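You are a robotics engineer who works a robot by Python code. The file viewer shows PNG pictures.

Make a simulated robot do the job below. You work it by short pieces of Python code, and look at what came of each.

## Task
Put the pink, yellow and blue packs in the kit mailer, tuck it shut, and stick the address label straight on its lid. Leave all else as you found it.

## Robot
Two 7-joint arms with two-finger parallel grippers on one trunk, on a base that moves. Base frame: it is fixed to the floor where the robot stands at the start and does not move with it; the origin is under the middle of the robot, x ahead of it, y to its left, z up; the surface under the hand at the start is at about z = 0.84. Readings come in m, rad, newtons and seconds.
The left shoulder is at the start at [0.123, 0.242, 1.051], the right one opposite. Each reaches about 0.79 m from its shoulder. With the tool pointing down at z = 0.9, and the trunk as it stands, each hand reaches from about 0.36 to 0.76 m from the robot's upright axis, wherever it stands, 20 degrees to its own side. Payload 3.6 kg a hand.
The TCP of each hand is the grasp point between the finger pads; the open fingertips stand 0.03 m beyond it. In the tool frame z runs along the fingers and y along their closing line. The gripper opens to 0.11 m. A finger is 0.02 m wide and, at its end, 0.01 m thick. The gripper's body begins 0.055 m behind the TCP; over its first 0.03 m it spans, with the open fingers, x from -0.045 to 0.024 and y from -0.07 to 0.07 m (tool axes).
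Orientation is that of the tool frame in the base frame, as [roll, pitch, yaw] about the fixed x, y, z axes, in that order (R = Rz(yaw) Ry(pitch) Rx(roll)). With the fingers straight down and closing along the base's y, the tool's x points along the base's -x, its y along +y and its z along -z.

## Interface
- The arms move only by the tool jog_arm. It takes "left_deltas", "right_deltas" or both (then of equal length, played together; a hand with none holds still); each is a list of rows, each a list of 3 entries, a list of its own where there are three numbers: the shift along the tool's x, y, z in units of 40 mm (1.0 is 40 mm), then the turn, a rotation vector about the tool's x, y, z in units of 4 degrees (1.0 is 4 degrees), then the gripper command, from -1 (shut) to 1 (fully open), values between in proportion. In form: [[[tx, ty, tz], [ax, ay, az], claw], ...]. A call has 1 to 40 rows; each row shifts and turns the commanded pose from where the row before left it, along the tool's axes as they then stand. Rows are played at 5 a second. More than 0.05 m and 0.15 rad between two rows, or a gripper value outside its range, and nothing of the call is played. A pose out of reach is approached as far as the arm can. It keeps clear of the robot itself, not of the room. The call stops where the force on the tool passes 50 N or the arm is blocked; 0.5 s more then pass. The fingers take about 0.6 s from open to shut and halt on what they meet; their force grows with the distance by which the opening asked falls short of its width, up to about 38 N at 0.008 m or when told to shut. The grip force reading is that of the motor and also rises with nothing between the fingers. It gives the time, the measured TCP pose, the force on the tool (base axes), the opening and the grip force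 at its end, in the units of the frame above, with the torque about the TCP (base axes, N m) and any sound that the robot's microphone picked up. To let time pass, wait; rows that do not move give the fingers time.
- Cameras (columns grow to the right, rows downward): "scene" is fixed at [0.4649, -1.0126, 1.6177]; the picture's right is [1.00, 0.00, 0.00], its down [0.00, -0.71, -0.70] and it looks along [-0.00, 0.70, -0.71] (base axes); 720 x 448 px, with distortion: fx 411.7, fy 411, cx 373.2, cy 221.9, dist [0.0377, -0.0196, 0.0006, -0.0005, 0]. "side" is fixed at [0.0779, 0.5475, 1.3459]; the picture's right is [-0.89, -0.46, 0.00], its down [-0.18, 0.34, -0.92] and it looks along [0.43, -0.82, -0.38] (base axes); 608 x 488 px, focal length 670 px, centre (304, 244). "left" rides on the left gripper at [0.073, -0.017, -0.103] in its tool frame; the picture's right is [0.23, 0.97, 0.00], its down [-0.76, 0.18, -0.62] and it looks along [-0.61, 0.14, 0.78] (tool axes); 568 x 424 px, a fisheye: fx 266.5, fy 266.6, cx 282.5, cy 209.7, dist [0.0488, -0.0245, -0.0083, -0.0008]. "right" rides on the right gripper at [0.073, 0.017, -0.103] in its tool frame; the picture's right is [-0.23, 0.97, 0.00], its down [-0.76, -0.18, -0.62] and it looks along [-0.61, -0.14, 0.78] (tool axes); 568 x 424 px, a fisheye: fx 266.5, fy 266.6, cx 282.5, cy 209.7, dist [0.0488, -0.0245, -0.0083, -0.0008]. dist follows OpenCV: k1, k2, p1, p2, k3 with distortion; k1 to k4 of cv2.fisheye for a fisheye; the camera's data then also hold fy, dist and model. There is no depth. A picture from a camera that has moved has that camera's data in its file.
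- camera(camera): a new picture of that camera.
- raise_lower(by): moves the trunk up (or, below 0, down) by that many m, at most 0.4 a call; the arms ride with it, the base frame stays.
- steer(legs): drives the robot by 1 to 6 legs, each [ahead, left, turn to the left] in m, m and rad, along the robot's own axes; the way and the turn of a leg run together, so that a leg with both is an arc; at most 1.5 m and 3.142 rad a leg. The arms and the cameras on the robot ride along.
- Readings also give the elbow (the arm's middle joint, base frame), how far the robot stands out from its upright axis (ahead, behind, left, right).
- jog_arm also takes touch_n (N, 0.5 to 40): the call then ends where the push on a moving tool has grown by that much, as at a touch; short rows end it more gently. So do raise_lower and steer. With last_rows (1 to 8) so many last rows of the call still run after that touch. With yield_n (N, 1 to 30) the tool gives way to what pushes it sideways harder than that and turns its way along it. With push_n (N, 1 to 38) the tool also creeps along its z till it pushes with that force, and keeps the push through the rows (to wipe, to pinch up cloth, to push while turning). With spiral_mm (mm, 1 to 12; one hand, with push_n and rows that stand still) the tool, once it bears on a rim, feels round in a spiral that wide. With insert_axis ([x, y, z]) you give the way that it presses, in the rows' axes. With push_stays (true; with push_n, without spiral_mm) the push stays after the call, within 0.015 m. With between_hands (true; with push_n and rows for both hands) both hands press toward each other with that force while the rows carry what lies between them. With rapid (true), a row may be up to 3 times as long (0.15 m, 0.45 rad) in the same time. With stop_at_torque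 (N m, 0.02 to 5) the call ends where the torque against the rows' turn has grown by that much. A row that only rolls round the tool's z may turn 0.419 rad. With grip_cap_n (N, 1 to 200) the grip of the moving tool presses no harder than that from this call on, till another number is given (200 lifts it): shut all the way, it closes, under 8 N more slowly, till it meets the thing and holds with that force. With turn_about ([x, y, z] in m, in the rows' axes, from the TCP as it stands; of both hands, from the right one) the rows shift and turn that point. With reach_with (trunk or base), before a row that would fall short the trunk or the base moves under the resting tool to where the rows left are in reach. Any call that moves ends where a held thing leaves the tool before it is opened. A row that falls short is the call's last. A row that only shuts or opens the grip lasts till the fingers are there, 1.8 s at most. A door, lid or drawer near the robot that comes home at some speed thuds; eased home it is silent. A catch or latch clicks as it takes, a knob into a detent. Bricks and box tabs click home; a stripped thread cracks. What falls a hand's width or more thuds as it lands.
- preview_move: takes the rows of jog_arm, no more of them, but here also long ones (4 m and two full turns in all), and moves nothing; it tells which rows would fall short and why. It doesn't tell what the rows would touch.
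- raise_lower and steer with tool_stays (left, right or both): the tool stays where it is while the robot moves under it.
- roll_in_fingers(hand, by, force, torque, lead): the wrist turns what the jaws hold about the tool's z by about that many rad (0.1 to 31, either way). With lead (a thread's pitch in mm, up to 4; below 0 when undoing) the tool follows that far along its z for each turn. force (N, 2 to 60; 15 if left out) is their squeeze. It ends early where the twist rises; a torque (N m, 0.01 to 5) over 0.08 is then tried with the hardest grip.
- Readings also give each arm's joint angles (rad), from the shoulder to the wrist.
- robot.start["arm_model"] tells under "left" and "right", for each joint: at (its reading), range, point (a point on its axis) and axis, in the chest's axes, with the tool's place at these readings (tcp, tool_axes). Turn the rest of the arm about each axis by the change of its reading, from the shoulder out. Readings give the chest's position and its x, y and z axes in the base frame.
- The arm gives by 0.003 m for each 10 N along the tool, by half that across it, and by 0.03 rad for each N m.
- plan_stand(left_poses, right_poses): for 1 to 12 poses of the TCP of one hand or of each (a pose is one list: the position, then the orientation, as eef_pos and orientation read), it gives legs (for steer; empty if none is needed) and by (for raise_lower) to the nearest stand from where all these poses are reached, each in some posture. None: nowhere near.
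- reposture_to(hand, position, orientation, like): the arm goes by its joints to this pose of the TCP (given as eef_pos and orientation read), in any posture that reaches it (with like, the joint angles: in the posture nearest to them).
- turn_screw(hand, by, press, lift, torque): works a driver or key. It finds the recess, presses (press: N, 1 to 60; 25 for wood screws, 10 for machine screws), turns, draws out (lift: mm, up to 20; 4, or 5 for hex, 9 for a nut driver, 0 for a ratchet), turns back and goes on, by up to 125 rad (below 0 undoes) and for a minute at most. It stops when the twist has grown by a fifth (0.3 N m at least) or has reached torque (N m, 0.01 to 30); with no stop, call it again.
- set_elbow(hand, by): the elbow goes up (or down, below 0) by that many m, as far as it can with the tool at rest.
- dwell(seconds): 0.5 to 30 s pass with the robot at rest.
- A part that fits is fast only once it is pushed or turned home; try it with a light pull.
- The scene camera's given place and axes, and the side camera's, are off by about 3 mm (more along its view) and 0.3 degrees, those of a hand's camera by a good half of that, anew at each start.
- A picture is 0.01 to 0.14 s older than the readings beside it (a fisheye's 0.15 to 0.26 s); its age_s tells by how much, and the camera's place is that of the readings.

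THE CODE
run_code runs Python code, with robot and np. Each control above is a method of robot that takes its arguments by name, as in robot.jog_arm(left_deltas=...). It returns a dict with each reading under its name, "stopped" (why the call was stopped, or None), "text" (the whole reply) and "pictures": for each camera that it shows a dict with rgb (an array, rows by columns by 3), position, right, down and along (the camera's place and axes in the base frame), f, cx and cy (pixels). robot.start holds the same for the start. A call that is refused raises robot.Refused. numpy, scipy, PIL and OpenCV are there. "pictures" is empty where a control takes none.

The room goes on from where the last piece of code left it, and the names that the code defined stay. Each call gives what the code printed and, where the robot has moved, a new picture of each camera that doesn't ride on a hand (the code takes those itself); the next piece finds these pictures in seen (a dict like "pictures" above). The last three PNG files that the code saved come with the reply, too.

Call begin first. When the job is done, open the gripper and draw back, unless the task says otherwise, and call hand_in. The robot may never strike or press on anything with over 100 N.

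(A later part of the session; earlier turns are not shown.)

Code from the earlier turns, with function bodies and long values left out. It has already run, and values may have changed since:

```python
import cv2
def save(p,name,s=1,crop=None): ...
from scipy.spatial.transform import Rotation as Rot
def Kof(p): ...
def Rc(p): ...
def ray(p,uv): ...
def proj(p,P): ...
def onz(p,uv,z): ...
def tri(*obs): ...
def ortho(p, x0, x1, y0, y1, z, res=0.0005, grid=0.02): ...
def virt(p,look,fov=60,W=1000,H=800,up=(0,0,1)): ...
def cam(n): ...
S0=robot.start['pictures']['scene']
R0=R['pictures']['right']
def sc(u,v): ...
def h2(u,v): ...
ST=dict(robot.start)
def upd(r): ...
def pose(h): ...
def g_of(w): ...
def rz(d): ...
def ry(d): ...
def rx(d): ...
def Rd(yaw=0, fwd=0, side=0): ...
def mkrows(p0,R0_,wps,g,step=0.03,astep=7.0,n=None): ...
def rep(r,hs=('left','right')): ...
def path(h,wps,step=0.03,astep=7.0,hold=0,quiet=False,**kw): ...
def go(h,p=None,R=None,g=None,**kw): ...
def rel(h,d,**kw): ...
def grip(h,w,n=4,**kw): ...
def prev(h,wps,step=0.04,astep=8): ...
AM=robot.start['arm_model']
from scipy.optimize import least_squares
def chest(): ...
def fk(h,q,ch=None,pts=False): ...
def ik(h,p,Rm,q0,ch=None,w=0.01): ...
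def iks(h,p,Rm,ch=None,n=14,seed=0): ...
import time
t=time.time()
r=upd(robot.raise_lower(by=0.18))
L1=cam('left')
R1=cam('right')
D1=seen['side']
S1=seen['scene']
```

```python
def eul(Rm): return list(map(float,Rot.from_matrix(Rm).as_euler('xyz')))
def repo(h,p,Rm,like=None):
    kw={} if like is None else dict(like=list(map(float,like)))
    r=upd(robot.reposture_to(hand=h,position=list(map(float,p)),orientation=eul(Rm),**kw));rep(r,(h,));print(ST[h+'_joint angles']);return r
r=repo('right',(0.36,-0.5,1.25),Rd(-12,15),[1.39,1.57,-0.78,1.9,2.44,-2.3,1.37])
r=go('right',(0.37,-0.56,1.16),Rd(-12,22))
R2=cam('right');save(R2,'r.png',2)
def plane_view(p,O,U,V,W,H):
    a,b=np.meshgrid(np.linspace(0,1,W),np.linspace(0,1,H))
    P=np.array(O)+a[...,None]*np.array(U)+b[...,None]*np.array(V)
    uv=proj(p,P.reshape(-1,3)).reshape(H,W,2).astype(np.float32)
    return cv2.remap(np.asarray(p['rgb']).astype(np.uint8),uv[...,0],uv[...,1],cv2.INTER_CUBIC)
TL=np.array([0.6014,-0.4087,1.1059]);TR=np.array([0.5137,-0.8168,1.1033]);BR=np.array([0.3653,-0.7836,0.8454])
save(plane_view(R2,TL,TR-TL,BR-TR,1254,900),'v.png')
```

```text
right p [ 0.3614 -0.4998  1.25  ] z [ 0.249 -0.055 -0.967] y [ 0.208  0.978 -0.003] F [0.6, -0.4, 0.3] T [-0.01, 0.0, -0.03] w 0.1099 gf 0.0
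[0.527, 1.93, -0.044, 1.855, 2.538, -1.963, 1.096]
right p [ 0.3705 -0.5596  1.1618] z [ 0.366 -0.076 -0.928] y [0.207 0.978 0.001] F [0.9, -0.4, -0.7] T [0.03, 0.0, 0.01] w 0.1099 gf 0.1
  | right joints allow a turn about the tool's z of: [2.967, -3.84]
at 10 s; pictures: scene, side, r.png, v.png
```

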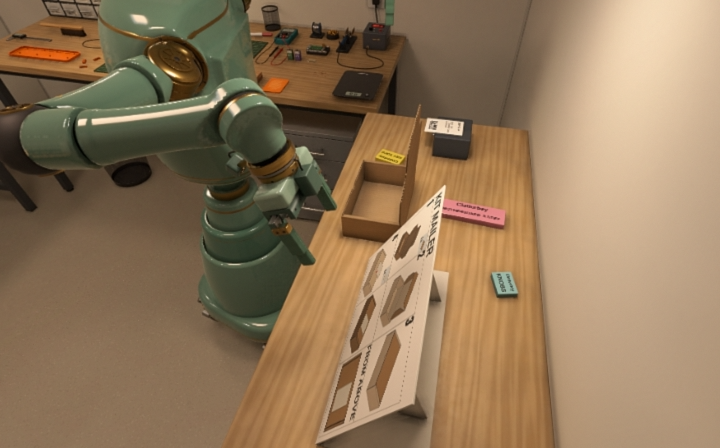

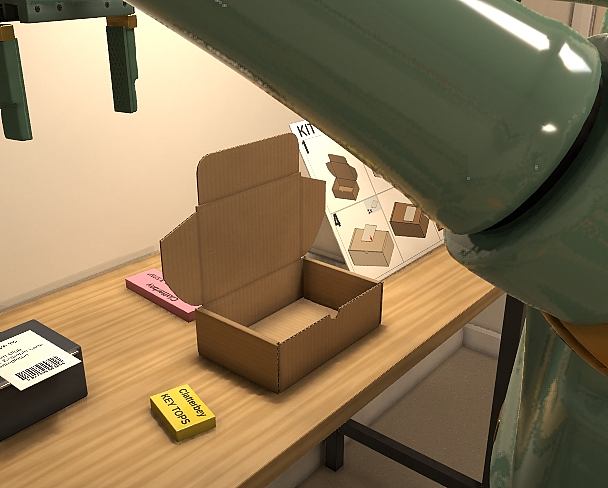

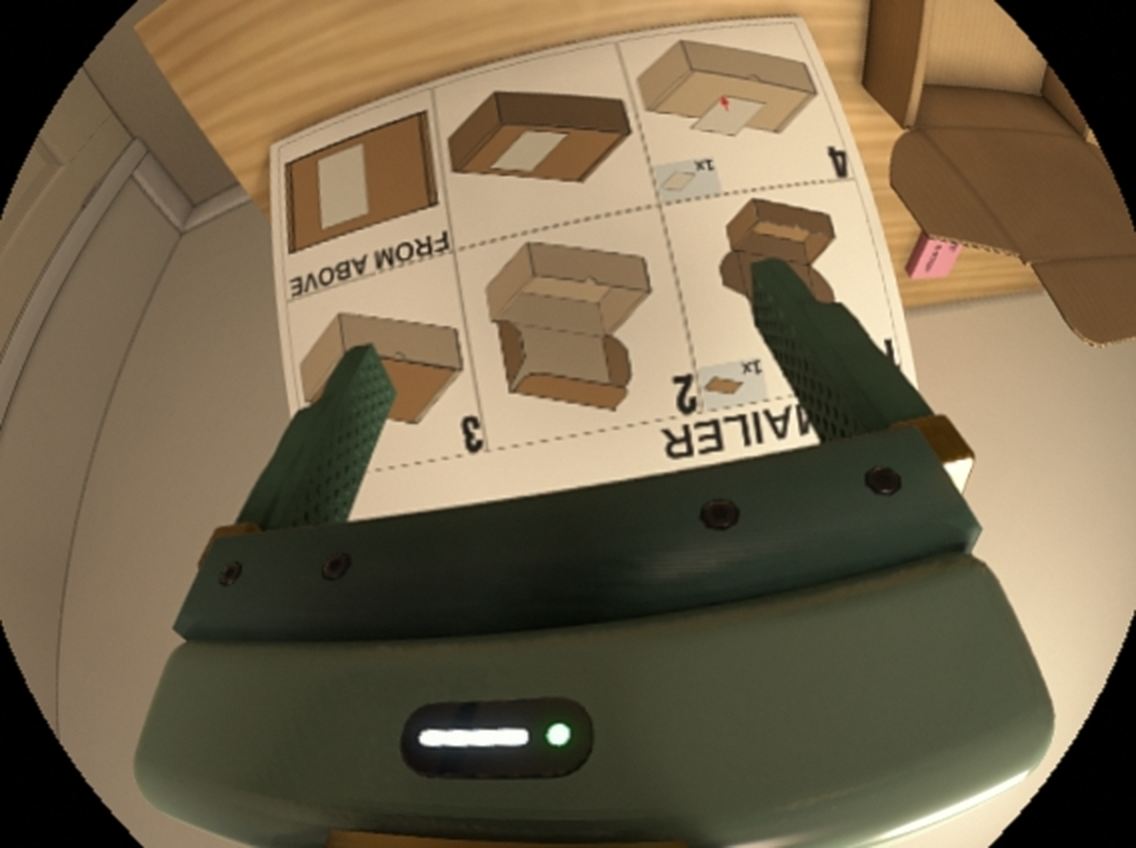

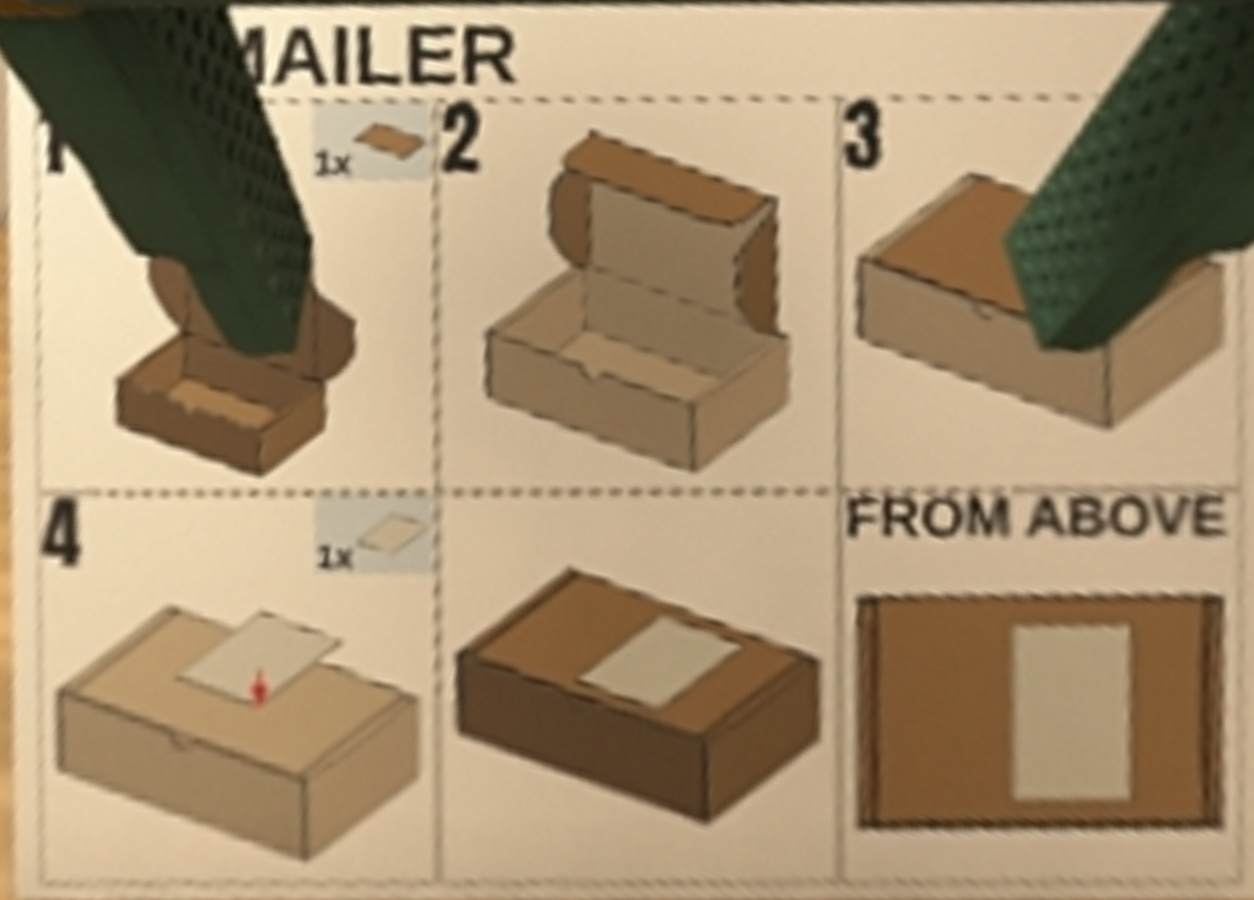

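```python
save(D1,'d.png',4,(140,110,400,400))
im=S1['rgb'].copy()
im=cv2.resize(im[0:380,80:400],None,fx=3,fy=3,interpolation=cv2.INTER_CUBIC)
for z,rad in[(0.02,0.27),(0.3,0.2),(0.5,0.15),(0.7,0.12),(0.85,0.12)]:
    a=np.linspace(0,2*np.pi,60);uv=proj(S1,np.c_[rad*np.cos(a),rad*np.sin(a),np.full(60,z)])
    for u,v in uv: cv2.circle(im,(int((u-80)*3+1),int(v*3+1)),1,(255,0,0),-1)
save(im,'s.png')
save(R1,'r.png',4,(180,40,450,250))
print(ST['stands out'])
```

```text
[0.557, 0.27, 0.42, 0.631]
at 10 s; pictures: d.png, s.png, r.png
```

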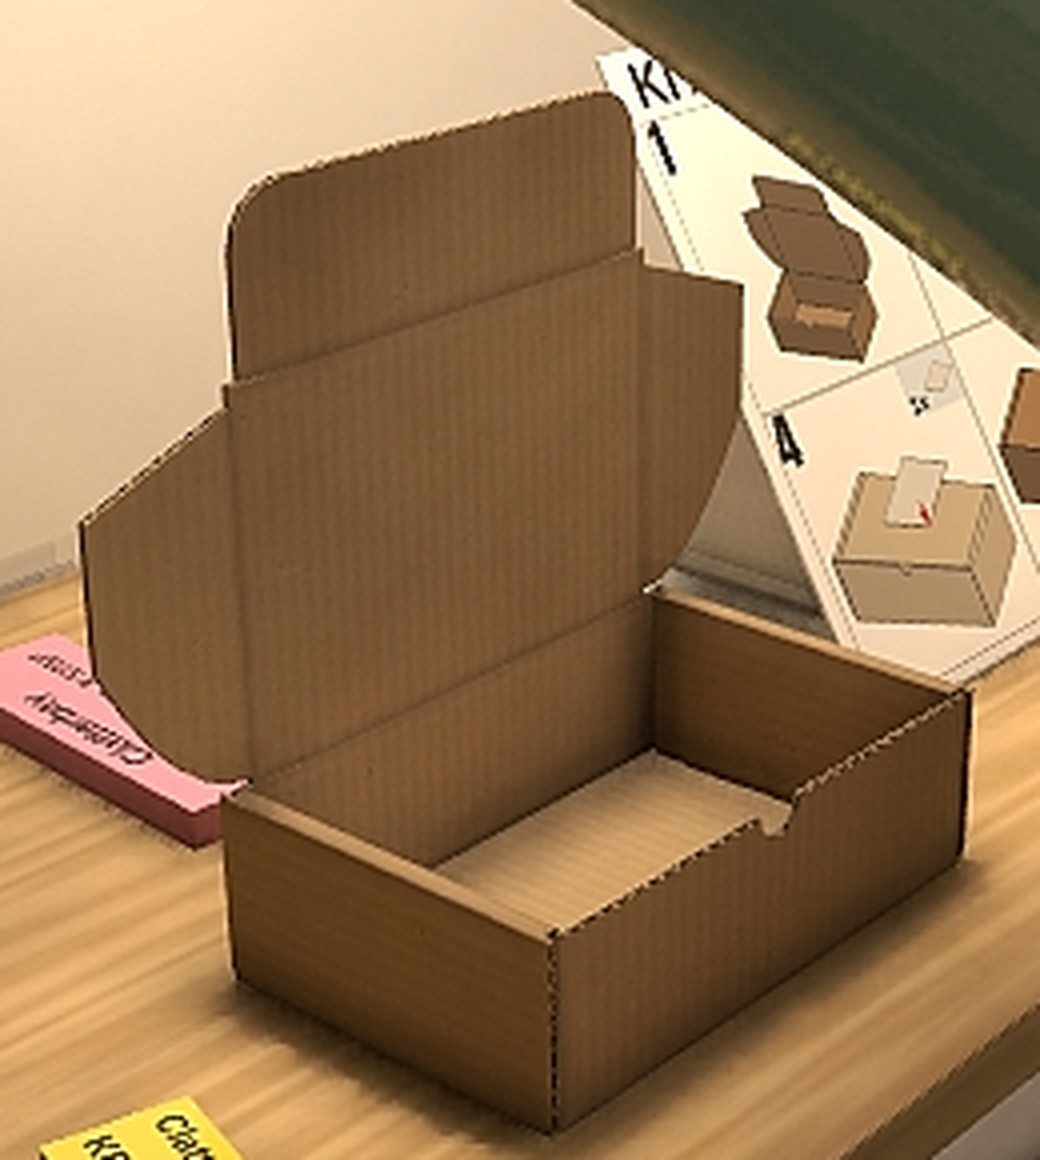

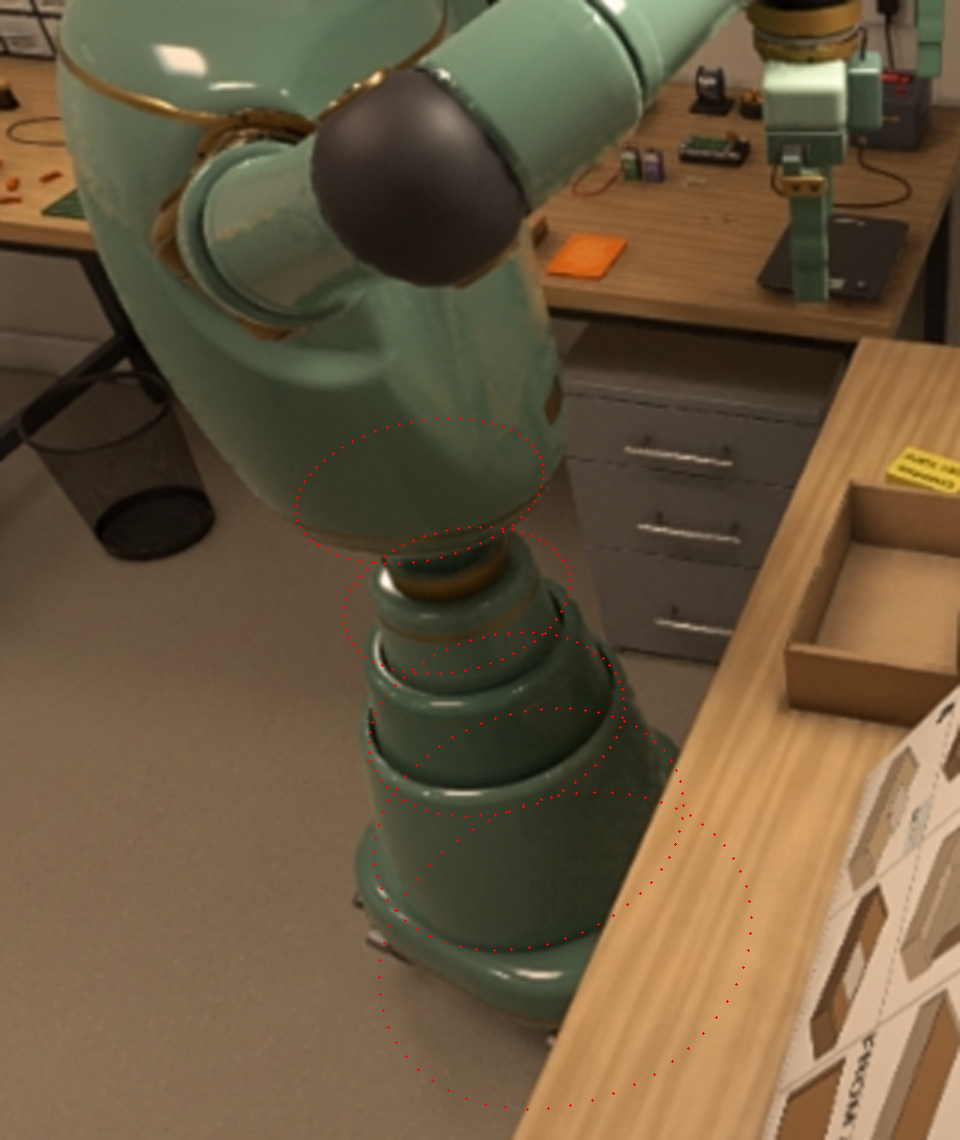

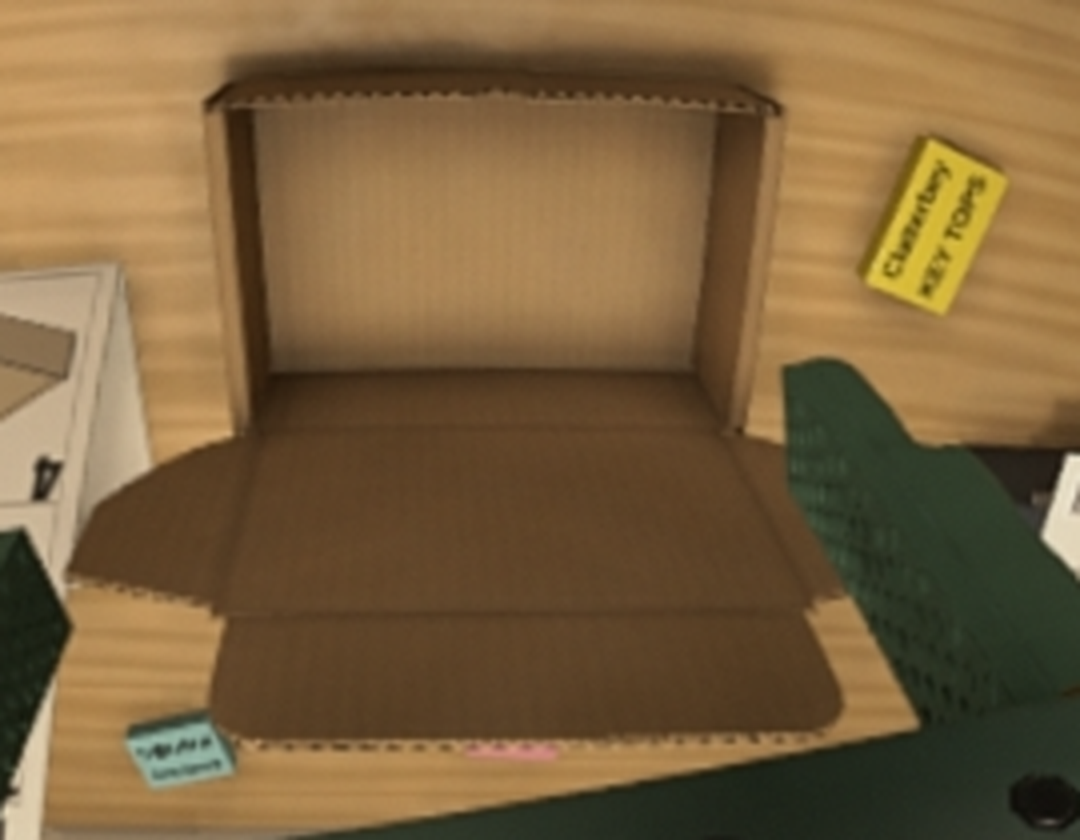

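```python
def cr(x0,y0,s): return lambda u,v:(x0+(u+.5)/s-.5,y0+(v+.5)/s-.5)
d4=cr(140,110,4);r4=cr(180,40,4)
pts={
'FLtop':[(D1,d4(553,935)),(R1,r4(781,106)),(L1,h2(352,31))],
'FRtop':[(D1,d4(970,690)),(R1,r4(206,104))],
'FLbot':[(D1,d4(555,1133)),(R1,r4(750,82))],
'BLtop':[(D1,d4(226,796)),(R1,r4(745,432)),(L1,h2(281,192))],
'BRtop_in':[(D1,d4(650,592)),(R1,r4(250,432))],
'BRfloor':[(D1,d4(655,752)),(R1,r4(270,373)),(L1,h2(142,125))],
'lidL':[(D1,d4(226,386)),(R1,r4(812,612))],
'lidR':[(D1,d4(641,250)),(R1,r4(215,615)),(R2,h2(1030,264))],
'wingR':[(D1,d4(742,285)),(R1,r4(67,578))],
'wingL':[(D1,d4(80,523)),(L1,h2(253,259))],
'flaptop':[(D1,d4(430,130)),(R1,r4(560,745))],
}
X={}
for k,o in pts.items():
    X[k],e=tri(*o);print(k,X[k],e)
d=X['FLtop']-X['FRtop'];print(np.linalg.norm(d),np.degrees(np.arctan2(-d[0],d[1])))
d=X['lidL']-X['lidR'];print(np.linalg.norm(d),np.degrees(np.arctan2(-d[0],d[1])))
YAW=-12.2;B=rz(YAW)
for k in X: print(k,B.T@X[k])
```

```text
FLtop [ 0.4358 -0.0651  0.9076] [9.0, 6.1, 10.1]
FRtop [ 0.387  -0.3     0.9128] [0.9, 0.8]
FLbot [ 0.434  -0.0697  0.8452] [1.1, 0.7]
BLtop [ 0.582  -0.1034  0.9107] [1.9, 1.6, 1.6]
BRtop_in [ 0.5328 -0.3254  0.9122] [1.5, 1.3]
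BRfloor [ 0.534  -0.326   0.8398] [0.5, 1.2, 1.2]
lidL [ 0.5792 -0.1176  1.0558] [2.1, 1.9]
lidR [ 0.5332 -0.3184  1.0565] [1.3, 1.5, 0.3]
wingR [ 0.5211 -0.3791  1.028 ] [0.5, 0.5]
wingL [ 0.598  -0.0642  1.0257] [2.4, 1.9]
flaptop [ 0.5585 -0.2125  1.122 ] [1.7, 2.0]
0.2399948658151156 -11.73877581399749
0.20604696990833613 -12.926868370243179
FLtop [0.4397 0.0284 0.9076]
FRtop [ 0.4416 -0.2115  0.9128]
FLbot [0.4389 0.0236 0.8452]
BLtop [0.5907 0.022  0.9107]
BRtop_in [ 0.5895 -0.2054  0.9122]
BRfloor [ 0.5909 -0.2058  0.8398]
lidL [0.591  0.0075 1.0558]
lidR [ 0.5884 -0.1985  1.0565]
wingR [ 0.5894 -0.2604  1.028 ]
wingL [0.5981 0.0636 1.0257]
flaptop [ 0.5908 -0.0897  1.122 ]
at 10 s; pictures: none, as the robot has not moved
```

```python
def W(u,v,z): return B@np.array([u,v,z],float)
def Tb(p): return B.T@np.array(p,float)
def Rt(yaw=0,fwd=0,side=0): return B@Rd(yaw,fwd,side)
def chest_at(u,v,th,h):
    tilt=max(0,16.8-(16.8-6.26)/0.18*h);cx=max(0,0.1035-0.0637/0.18*h)
    H=rz(YAW+th);return W(u,v,0)+H@np.array([cx,0,1.0557+h]),H@ry(tilt)
obs=[W(0.59,v,z) for v in np.linspace(-0.2,0.01,8) for z in(1.0,1.06,1.125)]+[W(0.59,v,1.03) for v in(-0.26,0.07)]+[TL+(TR-TL)*a+(BR-TR)*b for a in np.linspace(0,1,15) for b in(0,.2,.4,.7)]
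obs=np.array(obs)
def segd(a,b,P):
    t=np.clip((P-a)@(b-a)/((b-a)@(b-a)),0,1);return np.linalg.norm(P-(a+t[:,None]*(b-a)),axis=1).min()
def clear(h,q,ch=None):
    p,Rm,P=fk(h,q,ch,True);return min(segd(P[1],P[3],obs),segd(P[3],P[5],obs))
for (u,v,th,hh) in[(0.10,-0.13,65,0.2),(0.12,-0.13,60,0.27)]:
    ch=chest_at(u,v,th,hh);print('stand',u,v,th,hh)
    for nm,p,Rm in[('blue',W(0.84,-0.28,0.875),Rt(12)),('bluehi',W(0.82,-0.26,1.19),Rt(12)),('pink',W(0.75,-0.056,0.875),Rt(0)),('box',W(0.5,-0.093,0.875),Rt(90)),('boxhi',W(0.5,-0.093,1.19),Rt(90)),('yel',W(0.497,0.138,0.875),Rt(30))]:
        for q0 in([1.2,1.0,-1.0,1.2,2.0,-1.9,1.2],):
            q,e,mg=ik('right',p,Rm,np.array(q0),ch);print(nm,q.round(2),'e %.3f mg %.2f clear %.3f'%(e,mg,clear('right',q,ch)),'elbow',Tb(fk('right',q,ch,True)[2][3]).round(2))
print(robot.plan_stand(right_poses=[list(W(0.84,-0.28,0.875))+eul(Rt(12)),list(W(0.75,-0.056,0.875))+eul(Rt(0))])['text'])
```

```text
stand 0.1 -0.13 65 0.2
blue [ 0.74  1.67 -1.63  1.1   2.48 -0.93  0.32] e 0.000 mg 0.38 clear 0.079 elbow [ 0.62 -0.32  1.25]
bluehi [ 1.03  2.05 -0.94  1.38  2.53 -2.07  1.05] e 0.000 mg 0.33 clear 0.237 elbow [ 0.56 -0.39  1.34]
pink [ 0.31  1.44 -0.7   1.56  1.79 -1.29  1.57] e 0.000 mg 0.96 clear 0.077 elbow [ 0.63 -0.28  1.2 ]
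box [ 0.17  1.54 -0.97  2.43  1.15 -1.26  1.  ] e 0.000 mg 0.08 clear 0.030 elbow [ 0.63 -0.3   1.22]
boxhi [ 0.89  1.98 -0.32  2.51  2.86 -2.01  0.97] e 0.153 mg 0.00 clear 0.234 elbow [ 0.58 -0.36  1.35]
yel [ 1.01  0.88 -1.35  1.86  1.61 -1.69  2.09] e 0.000 mg 0.65 clear 0.013 elbow [ 0.62 -0.12  1.13]
stand 0.12 -0.13 60 0.27
blue [ 0.01  1.3  -0.56  0.92  2.   -1.13  0.53] e 0.000 mg 0.86 clear 0.064 elbow [ 0.61 -0.35  1.23]
bluehi [ 0.95  1.89 -1.    1.49  2.36 -1.87  1.08] e 0.000 mg 0.50 clear 0.276 elbow [ 0.58 -0.42  1.38]
pink [ 0.54  1.11 -0.94  1.3   1.63 -1.33  1.54] e 0.000 mg 1.21 clear 0.077 elbow [ 0.62 -0.28  1.2 ]
box [ 0.23  1.19 -1.08  2.17  1.13 -1.41  0.9 ] e 0.000 mg 0.34 clear 0.038 elbow [ 0.61 -0.33  1.19]
boxhi [ 2.39  1.48 -2.14  2.51  2.56 -2.05  1.2 ] e 0.209 mg 0.00 clear 0.242 elbow [ 0.63 -0.34  1.35]
yel [ 0.77  0.59 -1.22  1.53  1.42 -1.67  1.9 ] e 0.000 mg 0.99 clear 0.021 elbow [ 0.57 -0.13  1.13]
legs: [[0.3, 0.0, 0.0]]
by: 0.0
at 10 s; pictures: scene, side
```

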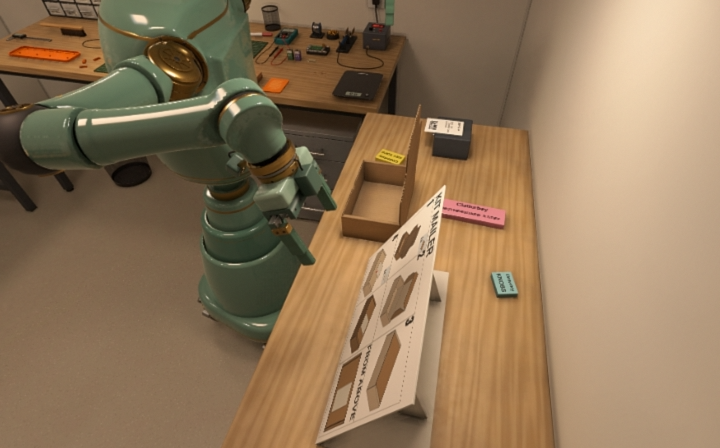

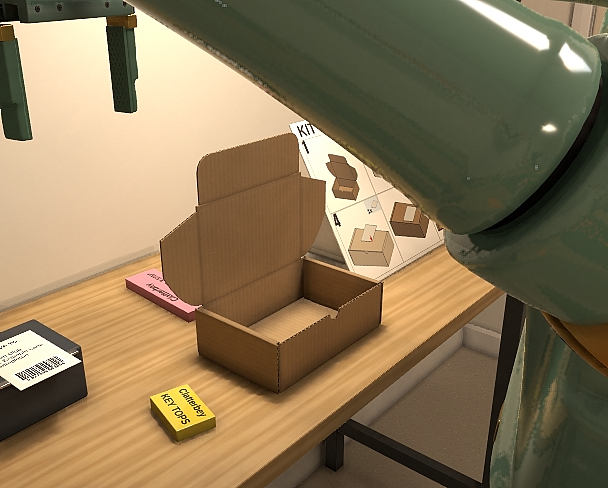

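```python
def ike(h,p,Rm,q0,ch=None,w=0.01,we=0.05):
    rg=np.array(AM[h]['range']);mid=rg.mean(1);half=(rg[:,1]-rg[:,0])/2
    def f(q):
        a,Bm,P=fk(h,q,ch,True)
        return np.r_[(a-p)*10,Rot.from_matrix(Bm@Rm.T).as_rotvec()*2,w*((q-mid)/half)**5,we*(1.7-P[3][2])]
    s=least_squares(f,np.clip(q0,rg[:,0]+1e-3,rg[:,1]-1e-3),bounds=(rg[:,0],rg[:,1]),max_nfev=80)
    return s.x,np.linalg.norm(s.fun[:6]),np.minimum(s.x-rg[:,0],rg[:,1]-s.x).min()
for (u,v,th,hh) in[(0.11,-0.13,65,0.25),(0.13,-0.10,65,0.3),(0.14,-0.10,55,0.27)]:
    ch=chest_at(u,v,th,hh);print('stand',u,v,th,hh)
    for nm,p,Rm in[('blue',W(0.84,-0.28,0.875),Rt(12)),('pink',W(0.75,-0.056,0.875),Rt(0)),('pinkhi',W(0.75,-0.056,1.19),Rt(0))]:
        for we in(0,0.05):
            q,e,mg=ike('right',p,Rm,np.array([1.2,1.0,-1.0,1.2,2.0,-1.9,1.2]),ch,we=we);print(nm,q.round(2),'e %.3f mg %.2f clear %.3f'%(e,mg,clear('right',q,ch)),'elbow',Tb(fk('right',q,ch,True)[2][3]).round(2))
save(virt(L1,(0.3,0.9,0.8),fov=90),'v.png')
print(onz(S1,[(403,36),(391,104),(250,100),(0,65)],0.84), onz(S1,[(268,205),(355,225)],0.0))
```

```text
stand 0.11 -0.13 65 0.25
blue [-0.53  1.42 -0.22  0.98  2.24 -1.    0.42] e 0.000 mg 0.62 clear 0.074 elbow [ 0.62 -0.33  1.25]
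blue [ 0.4   1.52 -1.39  0.98  2.5  -0.86  0.28] e 0.000 mg 0.36 clear 0.086 elbow [ 0.63 -0.31  1.26]
pink [ 0.49  1.32 -0.99  1.42  1.72 -1.2   1.54] e 0.000 mg 1.10 clear 0.093 elbow [ 0.64 -0.27  1.22]
pink [ 1.42  1.31 -2.19  1.42  1.9  -0.9   1.46] e 0.000 mg 0.37 clear 0.119 elbow [ 0.65 -0.24  1.27]
pinkhi [ 0.28  1.78 -0.2   1.71  2.41 -1.94  1.86] e 0.000 mg 0.46 clear 0.242 elbow [ 0.63 -0.32  1.37]
pinkhi [-0.04  2.25 -0.37  1.71  2.62 -1.32  1.38] e 0.000 mg 0.24 clear 0.293 elbow [ 0.59 -0.27  1.49]
stand 0.13 -0.1 65 0.3
blue [-0.27  1.31 -0.55  0.84  2.24 -0.93  0.31] e 0.000 mg 0.62 clear 0.081 elbow [ 0.63 -0.31  1.26]
blue [ 0.02  1.38 -1.05  0.84  2.47 -0.83  0.2 ] e 0.000 mg 0.39 clear 0.090 elbow [ 0.64 -0.3   1.27]
pink [ 0.41  1.26 -1.08  1.35  1.66 -1.04  1.49] e 0.000 mg 1.16 clear 0.110 elbow [ 0.64 -0.25  1.25]
pink [ 1.2   1.24 -2.16  1.35  1.87 -0.73  1.41] e 0.000 mg 0.40 clear 0.130 elbow [ 0.66 -0.21  1.3 ]
pinkhi [ 0.59  1.77 -0.67  1.82  2.26 -1.77  1.81] e 0.000 mg 0.60 clear 0.276 elbow [ 0.64 -0.32  1.41]
pinkhi [-0.09  2.23 -0.48  1.82  2.51 -1.11  1.34] e 0.000 mg 0.33 clear 0.301 elbow [ 0.61 -0.25  1.53]
stand 0.14 -0.1 55 0.27
blue [ 0.17  1.32 -0.77  0.99  1.99 -1.09  0.55] e 0.000 mg 0.88 clear 0.068 elbow [ 0.62 -0.36  1.23]
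blue [ 1.    1.37 -1.94  0.99  2.33 -0.87  0.39] e 0.000 mg 0.53 clear 0.089 elbow [ 0.64 -0.33  1.27]
pink [ 0.61  1.1  -1.06  1.38  1.61 -1.33  1.57] e 0.000 mg 1.14 clear 0.075 elbow [ 0.63 -0.28  1.2 ]
pink [ 1.43  1.06 -2.29  1.38  1.9  -0.84  1.48] e 0.000 mg 0.28 clear 0.126 elbow [ 0.66 -0.23  1.28]
pinkhi [ 1.81  1.4  -1.66  1.74  2.35 -2.1   2.02] e 0.000 mg 0.51 clear 0.232 elbow [ 0.65 -0.32  1.34]
pinkhi [ 2.27  1.37 -2.18  1.74  2.35 -1.96  1.94] e 0.000 mg 0.38 clear 0.247 elbow [ 0.64 -0.33  1.37]
[[ 0.6039  0.9886  0.84  ]
 [ 0.5291  0.3633  0.84  ]
 [ 0.0061  0.3892  0.84  ]
 [-1.0766  0.6634  0.84  ]] [[-0.1397  0.7158  0.    ]
 [ 0.3637  0.5562  0.    ]]
at 10 s; pictures: v.png
```

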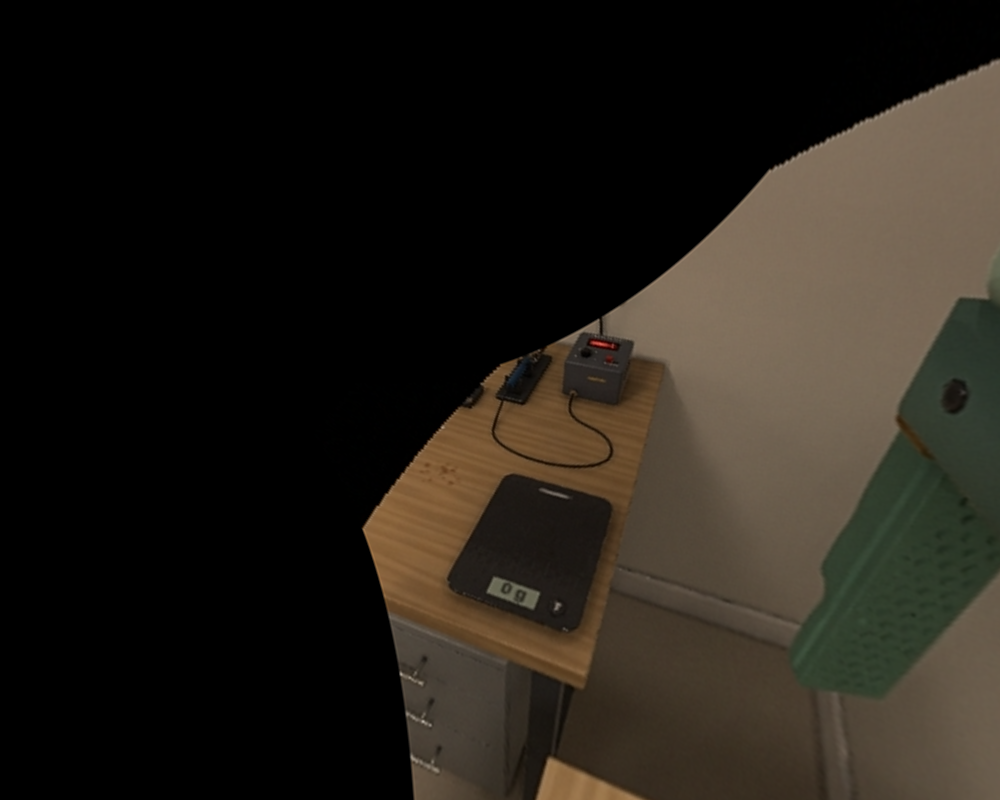

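```python
r=go('right',(0.34,-0.54,1.22),Rd(-30,0))
r=upd(robot.raise_lower(by=0.11));rep(r);print(ST['chest position'],ST['chest axes'],ST['stands out'])
def drive(u,v,th,**kw):
    x,y,hd=ST['robot x, y, heading'];t=W(u,v,0);dth=np.radians(YAW+th)-hd
    d=rz(-np.degrees(hd))@np.array([t[0]-x,t[1]-y,0])
    legs=[]
    if np.hypot(d[0],d[1])>0.004: legs.append([float(d[0]),float(d[1]),0.0])
    if abs(dth)>0.005: legs.append([0.0,0.0,float(dth)])
    r=upd(robot.steer(legs=legs,**kw));rep(r);x,y,hd=ST['robot x, y, heading'];print('base',Tb([x,y,0]),np.degrees(hd)-YAW);return r
r=drive(0.07,-0.10,65)
R3=cam('right');save(R3,'r.png',2)
```

```text
right p [ 0.3395 -0.5385  1.2176] z [-0.002  0.001 -1.   ] y [ 0.502  0.865 -0.   ] F [1.2, 0.0, -0.2] T [0.01, -0.01, 0.01] w 0.1099 gf 0.1
  | right joints allow a turn about the tool's z of: [2.094, -4.712]
left p [0.5052 0.1405 1.3609] z [-0.     0.002 -1.   ] y [-0.001  1.     0.002] F [-0.1, -0.4, 0.0] T [0.01, -0.01, 0.03] w 0.1096 gf 0.0
right p [ 0.3389 -0.5415  1.3279] z [ 0.007  0.001 -1.   ] y [0.498 0.867 0.005] F [0.7, -0.3, 0.5] T [0.01, 0.0, -0.02] w 0.1099 gf 0.1
[0.0165, -0.0008, 1.3449] [[0.999, 0.0, -0.0441], [0.0, 1.0, 0.0003], [0.0441, -0.0003, 0.999]] [0.557, 0.27, 0.405, 0.607]
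left p [0.2414 0.3717 1.3616] z [-0.001  0.002 -1.   ] y [-0.797  0.604  0.003] F [-0.8, -0.2, -0.6] T [-0.01, -0.04, -0.02] w 0.1096 gf 0.0
right p [ 0.6823 -0.1705  1.3284] z [ 0.004  0.004 -1.   ] y [-0.387  0.922  0.003] F [0.1, -0.5, 0.6] T [-0.03, -0.01, 0.0] w 0.1099 gf 0.0
base [ 0.0692 -0.101   0.    ] 65.25589182911423
at 18 s; pictures: scene, side, r.png
```

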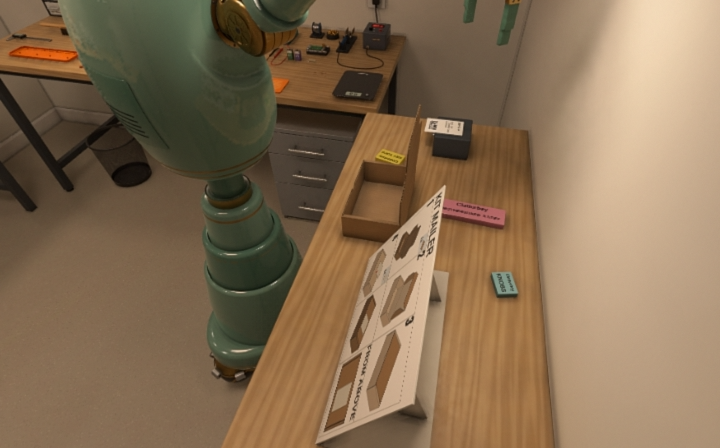

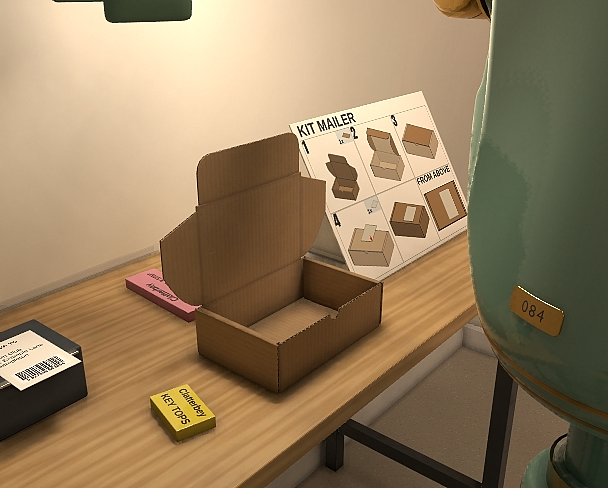

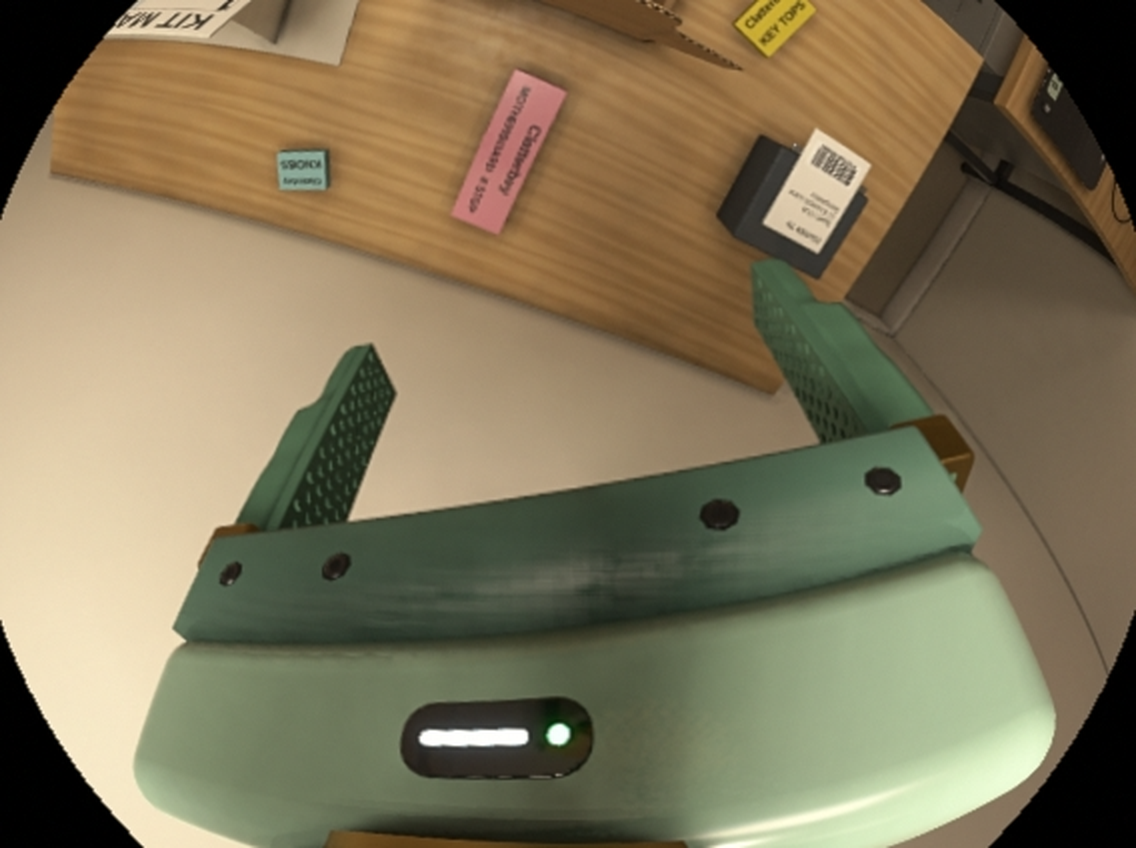

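```python
r=drive(0.13,-0.10,65)
r=go('right',W(0.76,-0.06,1.12),Rt(-3))
def arm(h='right'):
    q=ST[h+'_joint angles'];print('q',q,'elbow',Tb(ST[h+'_elbow']),'clear %.3f'%clear(h,q),'tcp',Tb(pose(h)[0]))
arm()
R4=cam('right');save(R4,'r.png',2)
def orthoT(p,u0,u1,v0,v1,z,res=0.0004,grid=0.02):
    q=dict(p);q['position']=B.T@p['position']
    for k in('right','down','along'): q[k]=B.T@np.array(p[k])
    return ortho(q,u0,u1,v0,v1,z,res,grid)
save(orthoT(R4,0.6,0.92,-0.36,0.04,0.858),'o.png')
```

```text
left p [0.2972 0.3621 1.3613] z [ 0.     0.001 -1.   ] y [-0.797  0.604  0.001] F [-0.9, -0.5, -0.2] T [-0.03, -0.01, 0.0] w 0.1096 gf 0.0
right p [ 0.7412 -0.1816  1.3297] z [ 0.002  0.005 -1.   ] y [-0.386  0.922  0.004] F [-1.3, -0.7, -0.5] T [0.02, -0.01, -0.01] w 0.1099 gf 0.0
base [ 0.1262 -0.1014  0.    ] 65.08400449057498
right p [ 0.7322 -0.2202  1.1192] z [-0.001  0.001 -1.   ] y [0.26  0.966 0.001] F [0.4, -0.5, -0.5] T [0.02, -0.02, -0.02] w 0.1099 gf 0.1
  | right joints allow a turn about the tool's z of: [2.094, -4.712]
q [0.002, 2.051, -0.555, 1.824, 2.278, -1.08, 1.457] elbow [ 0.6365 -0.2628  1.4713] clear 0.253 tcp [ 0.7622 -0.0605  1.1192]
at 21 s; pictures: scene, side, r.png, o.png
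```

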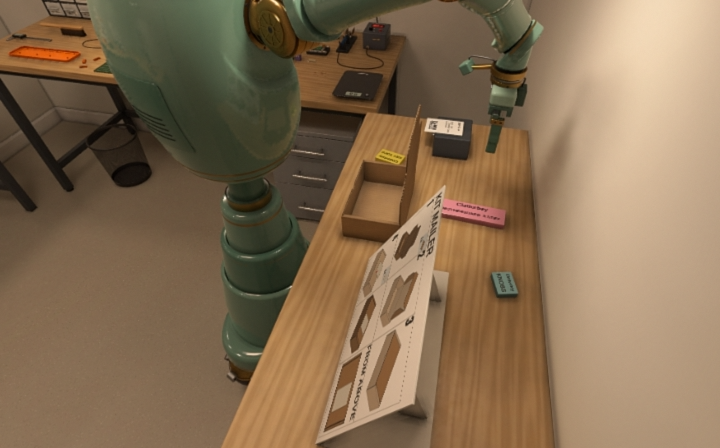

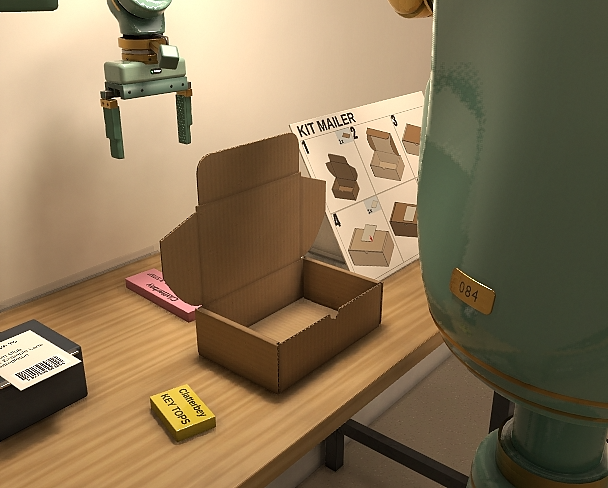

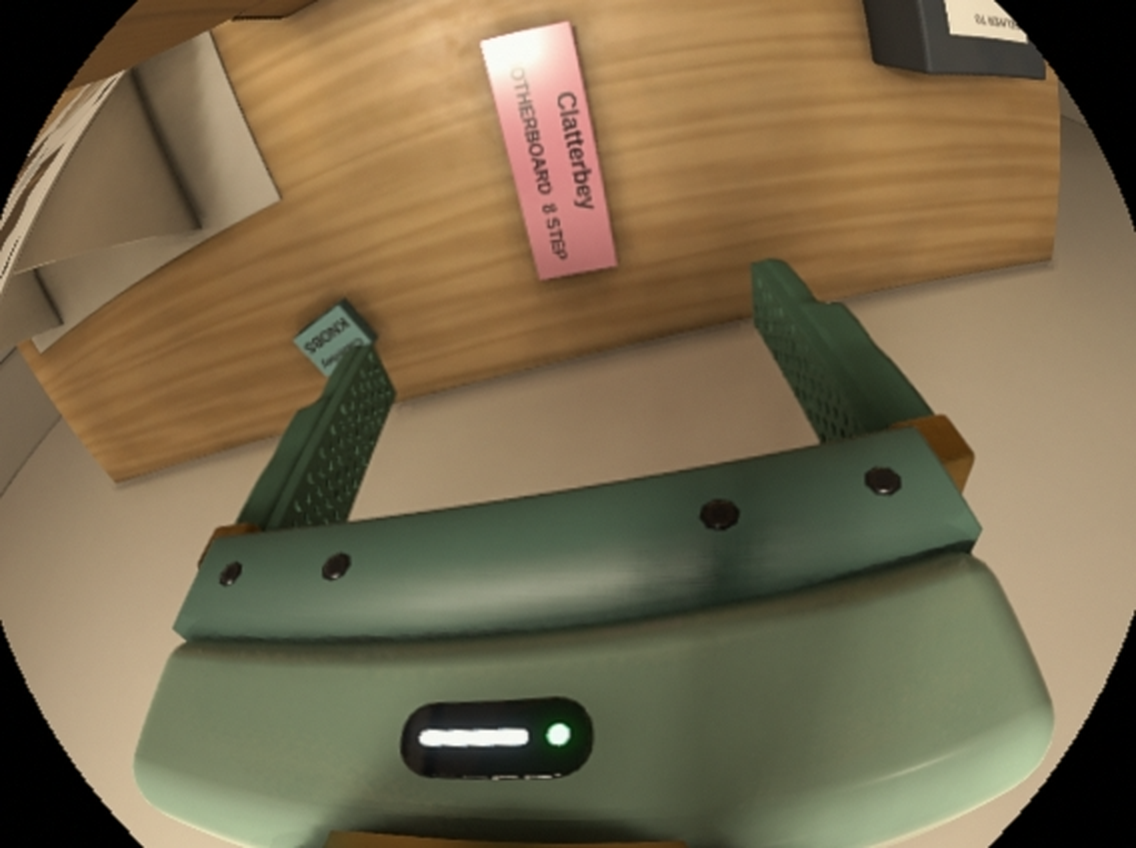

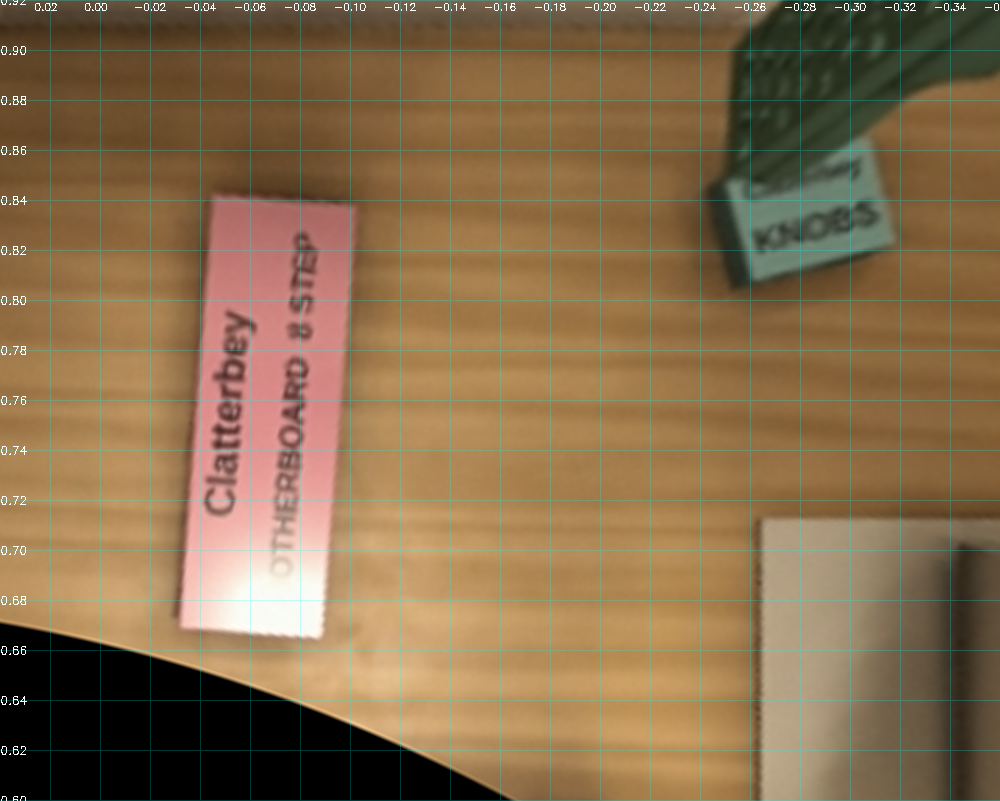

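```python
print(Tb(tri((R4,h2(617,266)),(R3,h2(499,234)),(S0,sc(675,390)))[0]),Tb(tri((R4,h2(570,21)),(R3,h2(567,92)),(D1,d4(192,817)))[0]))
r=go('right',W(0.7535,-0.067,0.95),Rt(-4.3),g=g_of(0.085));arm()
R5=cam('right');save(R5,'r.png',2)
save(orthoT(R5,0.64,0.88,-0.16,0.04,0.86,res=0.0003),'o.png')
```

```text
[ 0.8412 -0.0447  0.861 ] [ 0.671  -0.0307  0.856 ]
right p [ 0.7201 -0.2259  0.952 ] z [ 0.002 -0.002 -1.   ] y [ 0.287  0.958 -0.002] F [-0.1, -0.2, -0.3] T [0.01, 0.0, -0.01] w 0.0851 gf 0.0
  | right joints allow a turn about the tool's z of: [1.222, -4.712]
q [-0.305, 1.478, -0.237, 1.665, 1.723, -1.173, 1.672] elbow [ 0.6514 -0.287   1.3017] clear 0.145 tcp [ 0.7516 -0.0686  0.952 ]
at 23 s; pictures: scene, side, r.png, o.png
```

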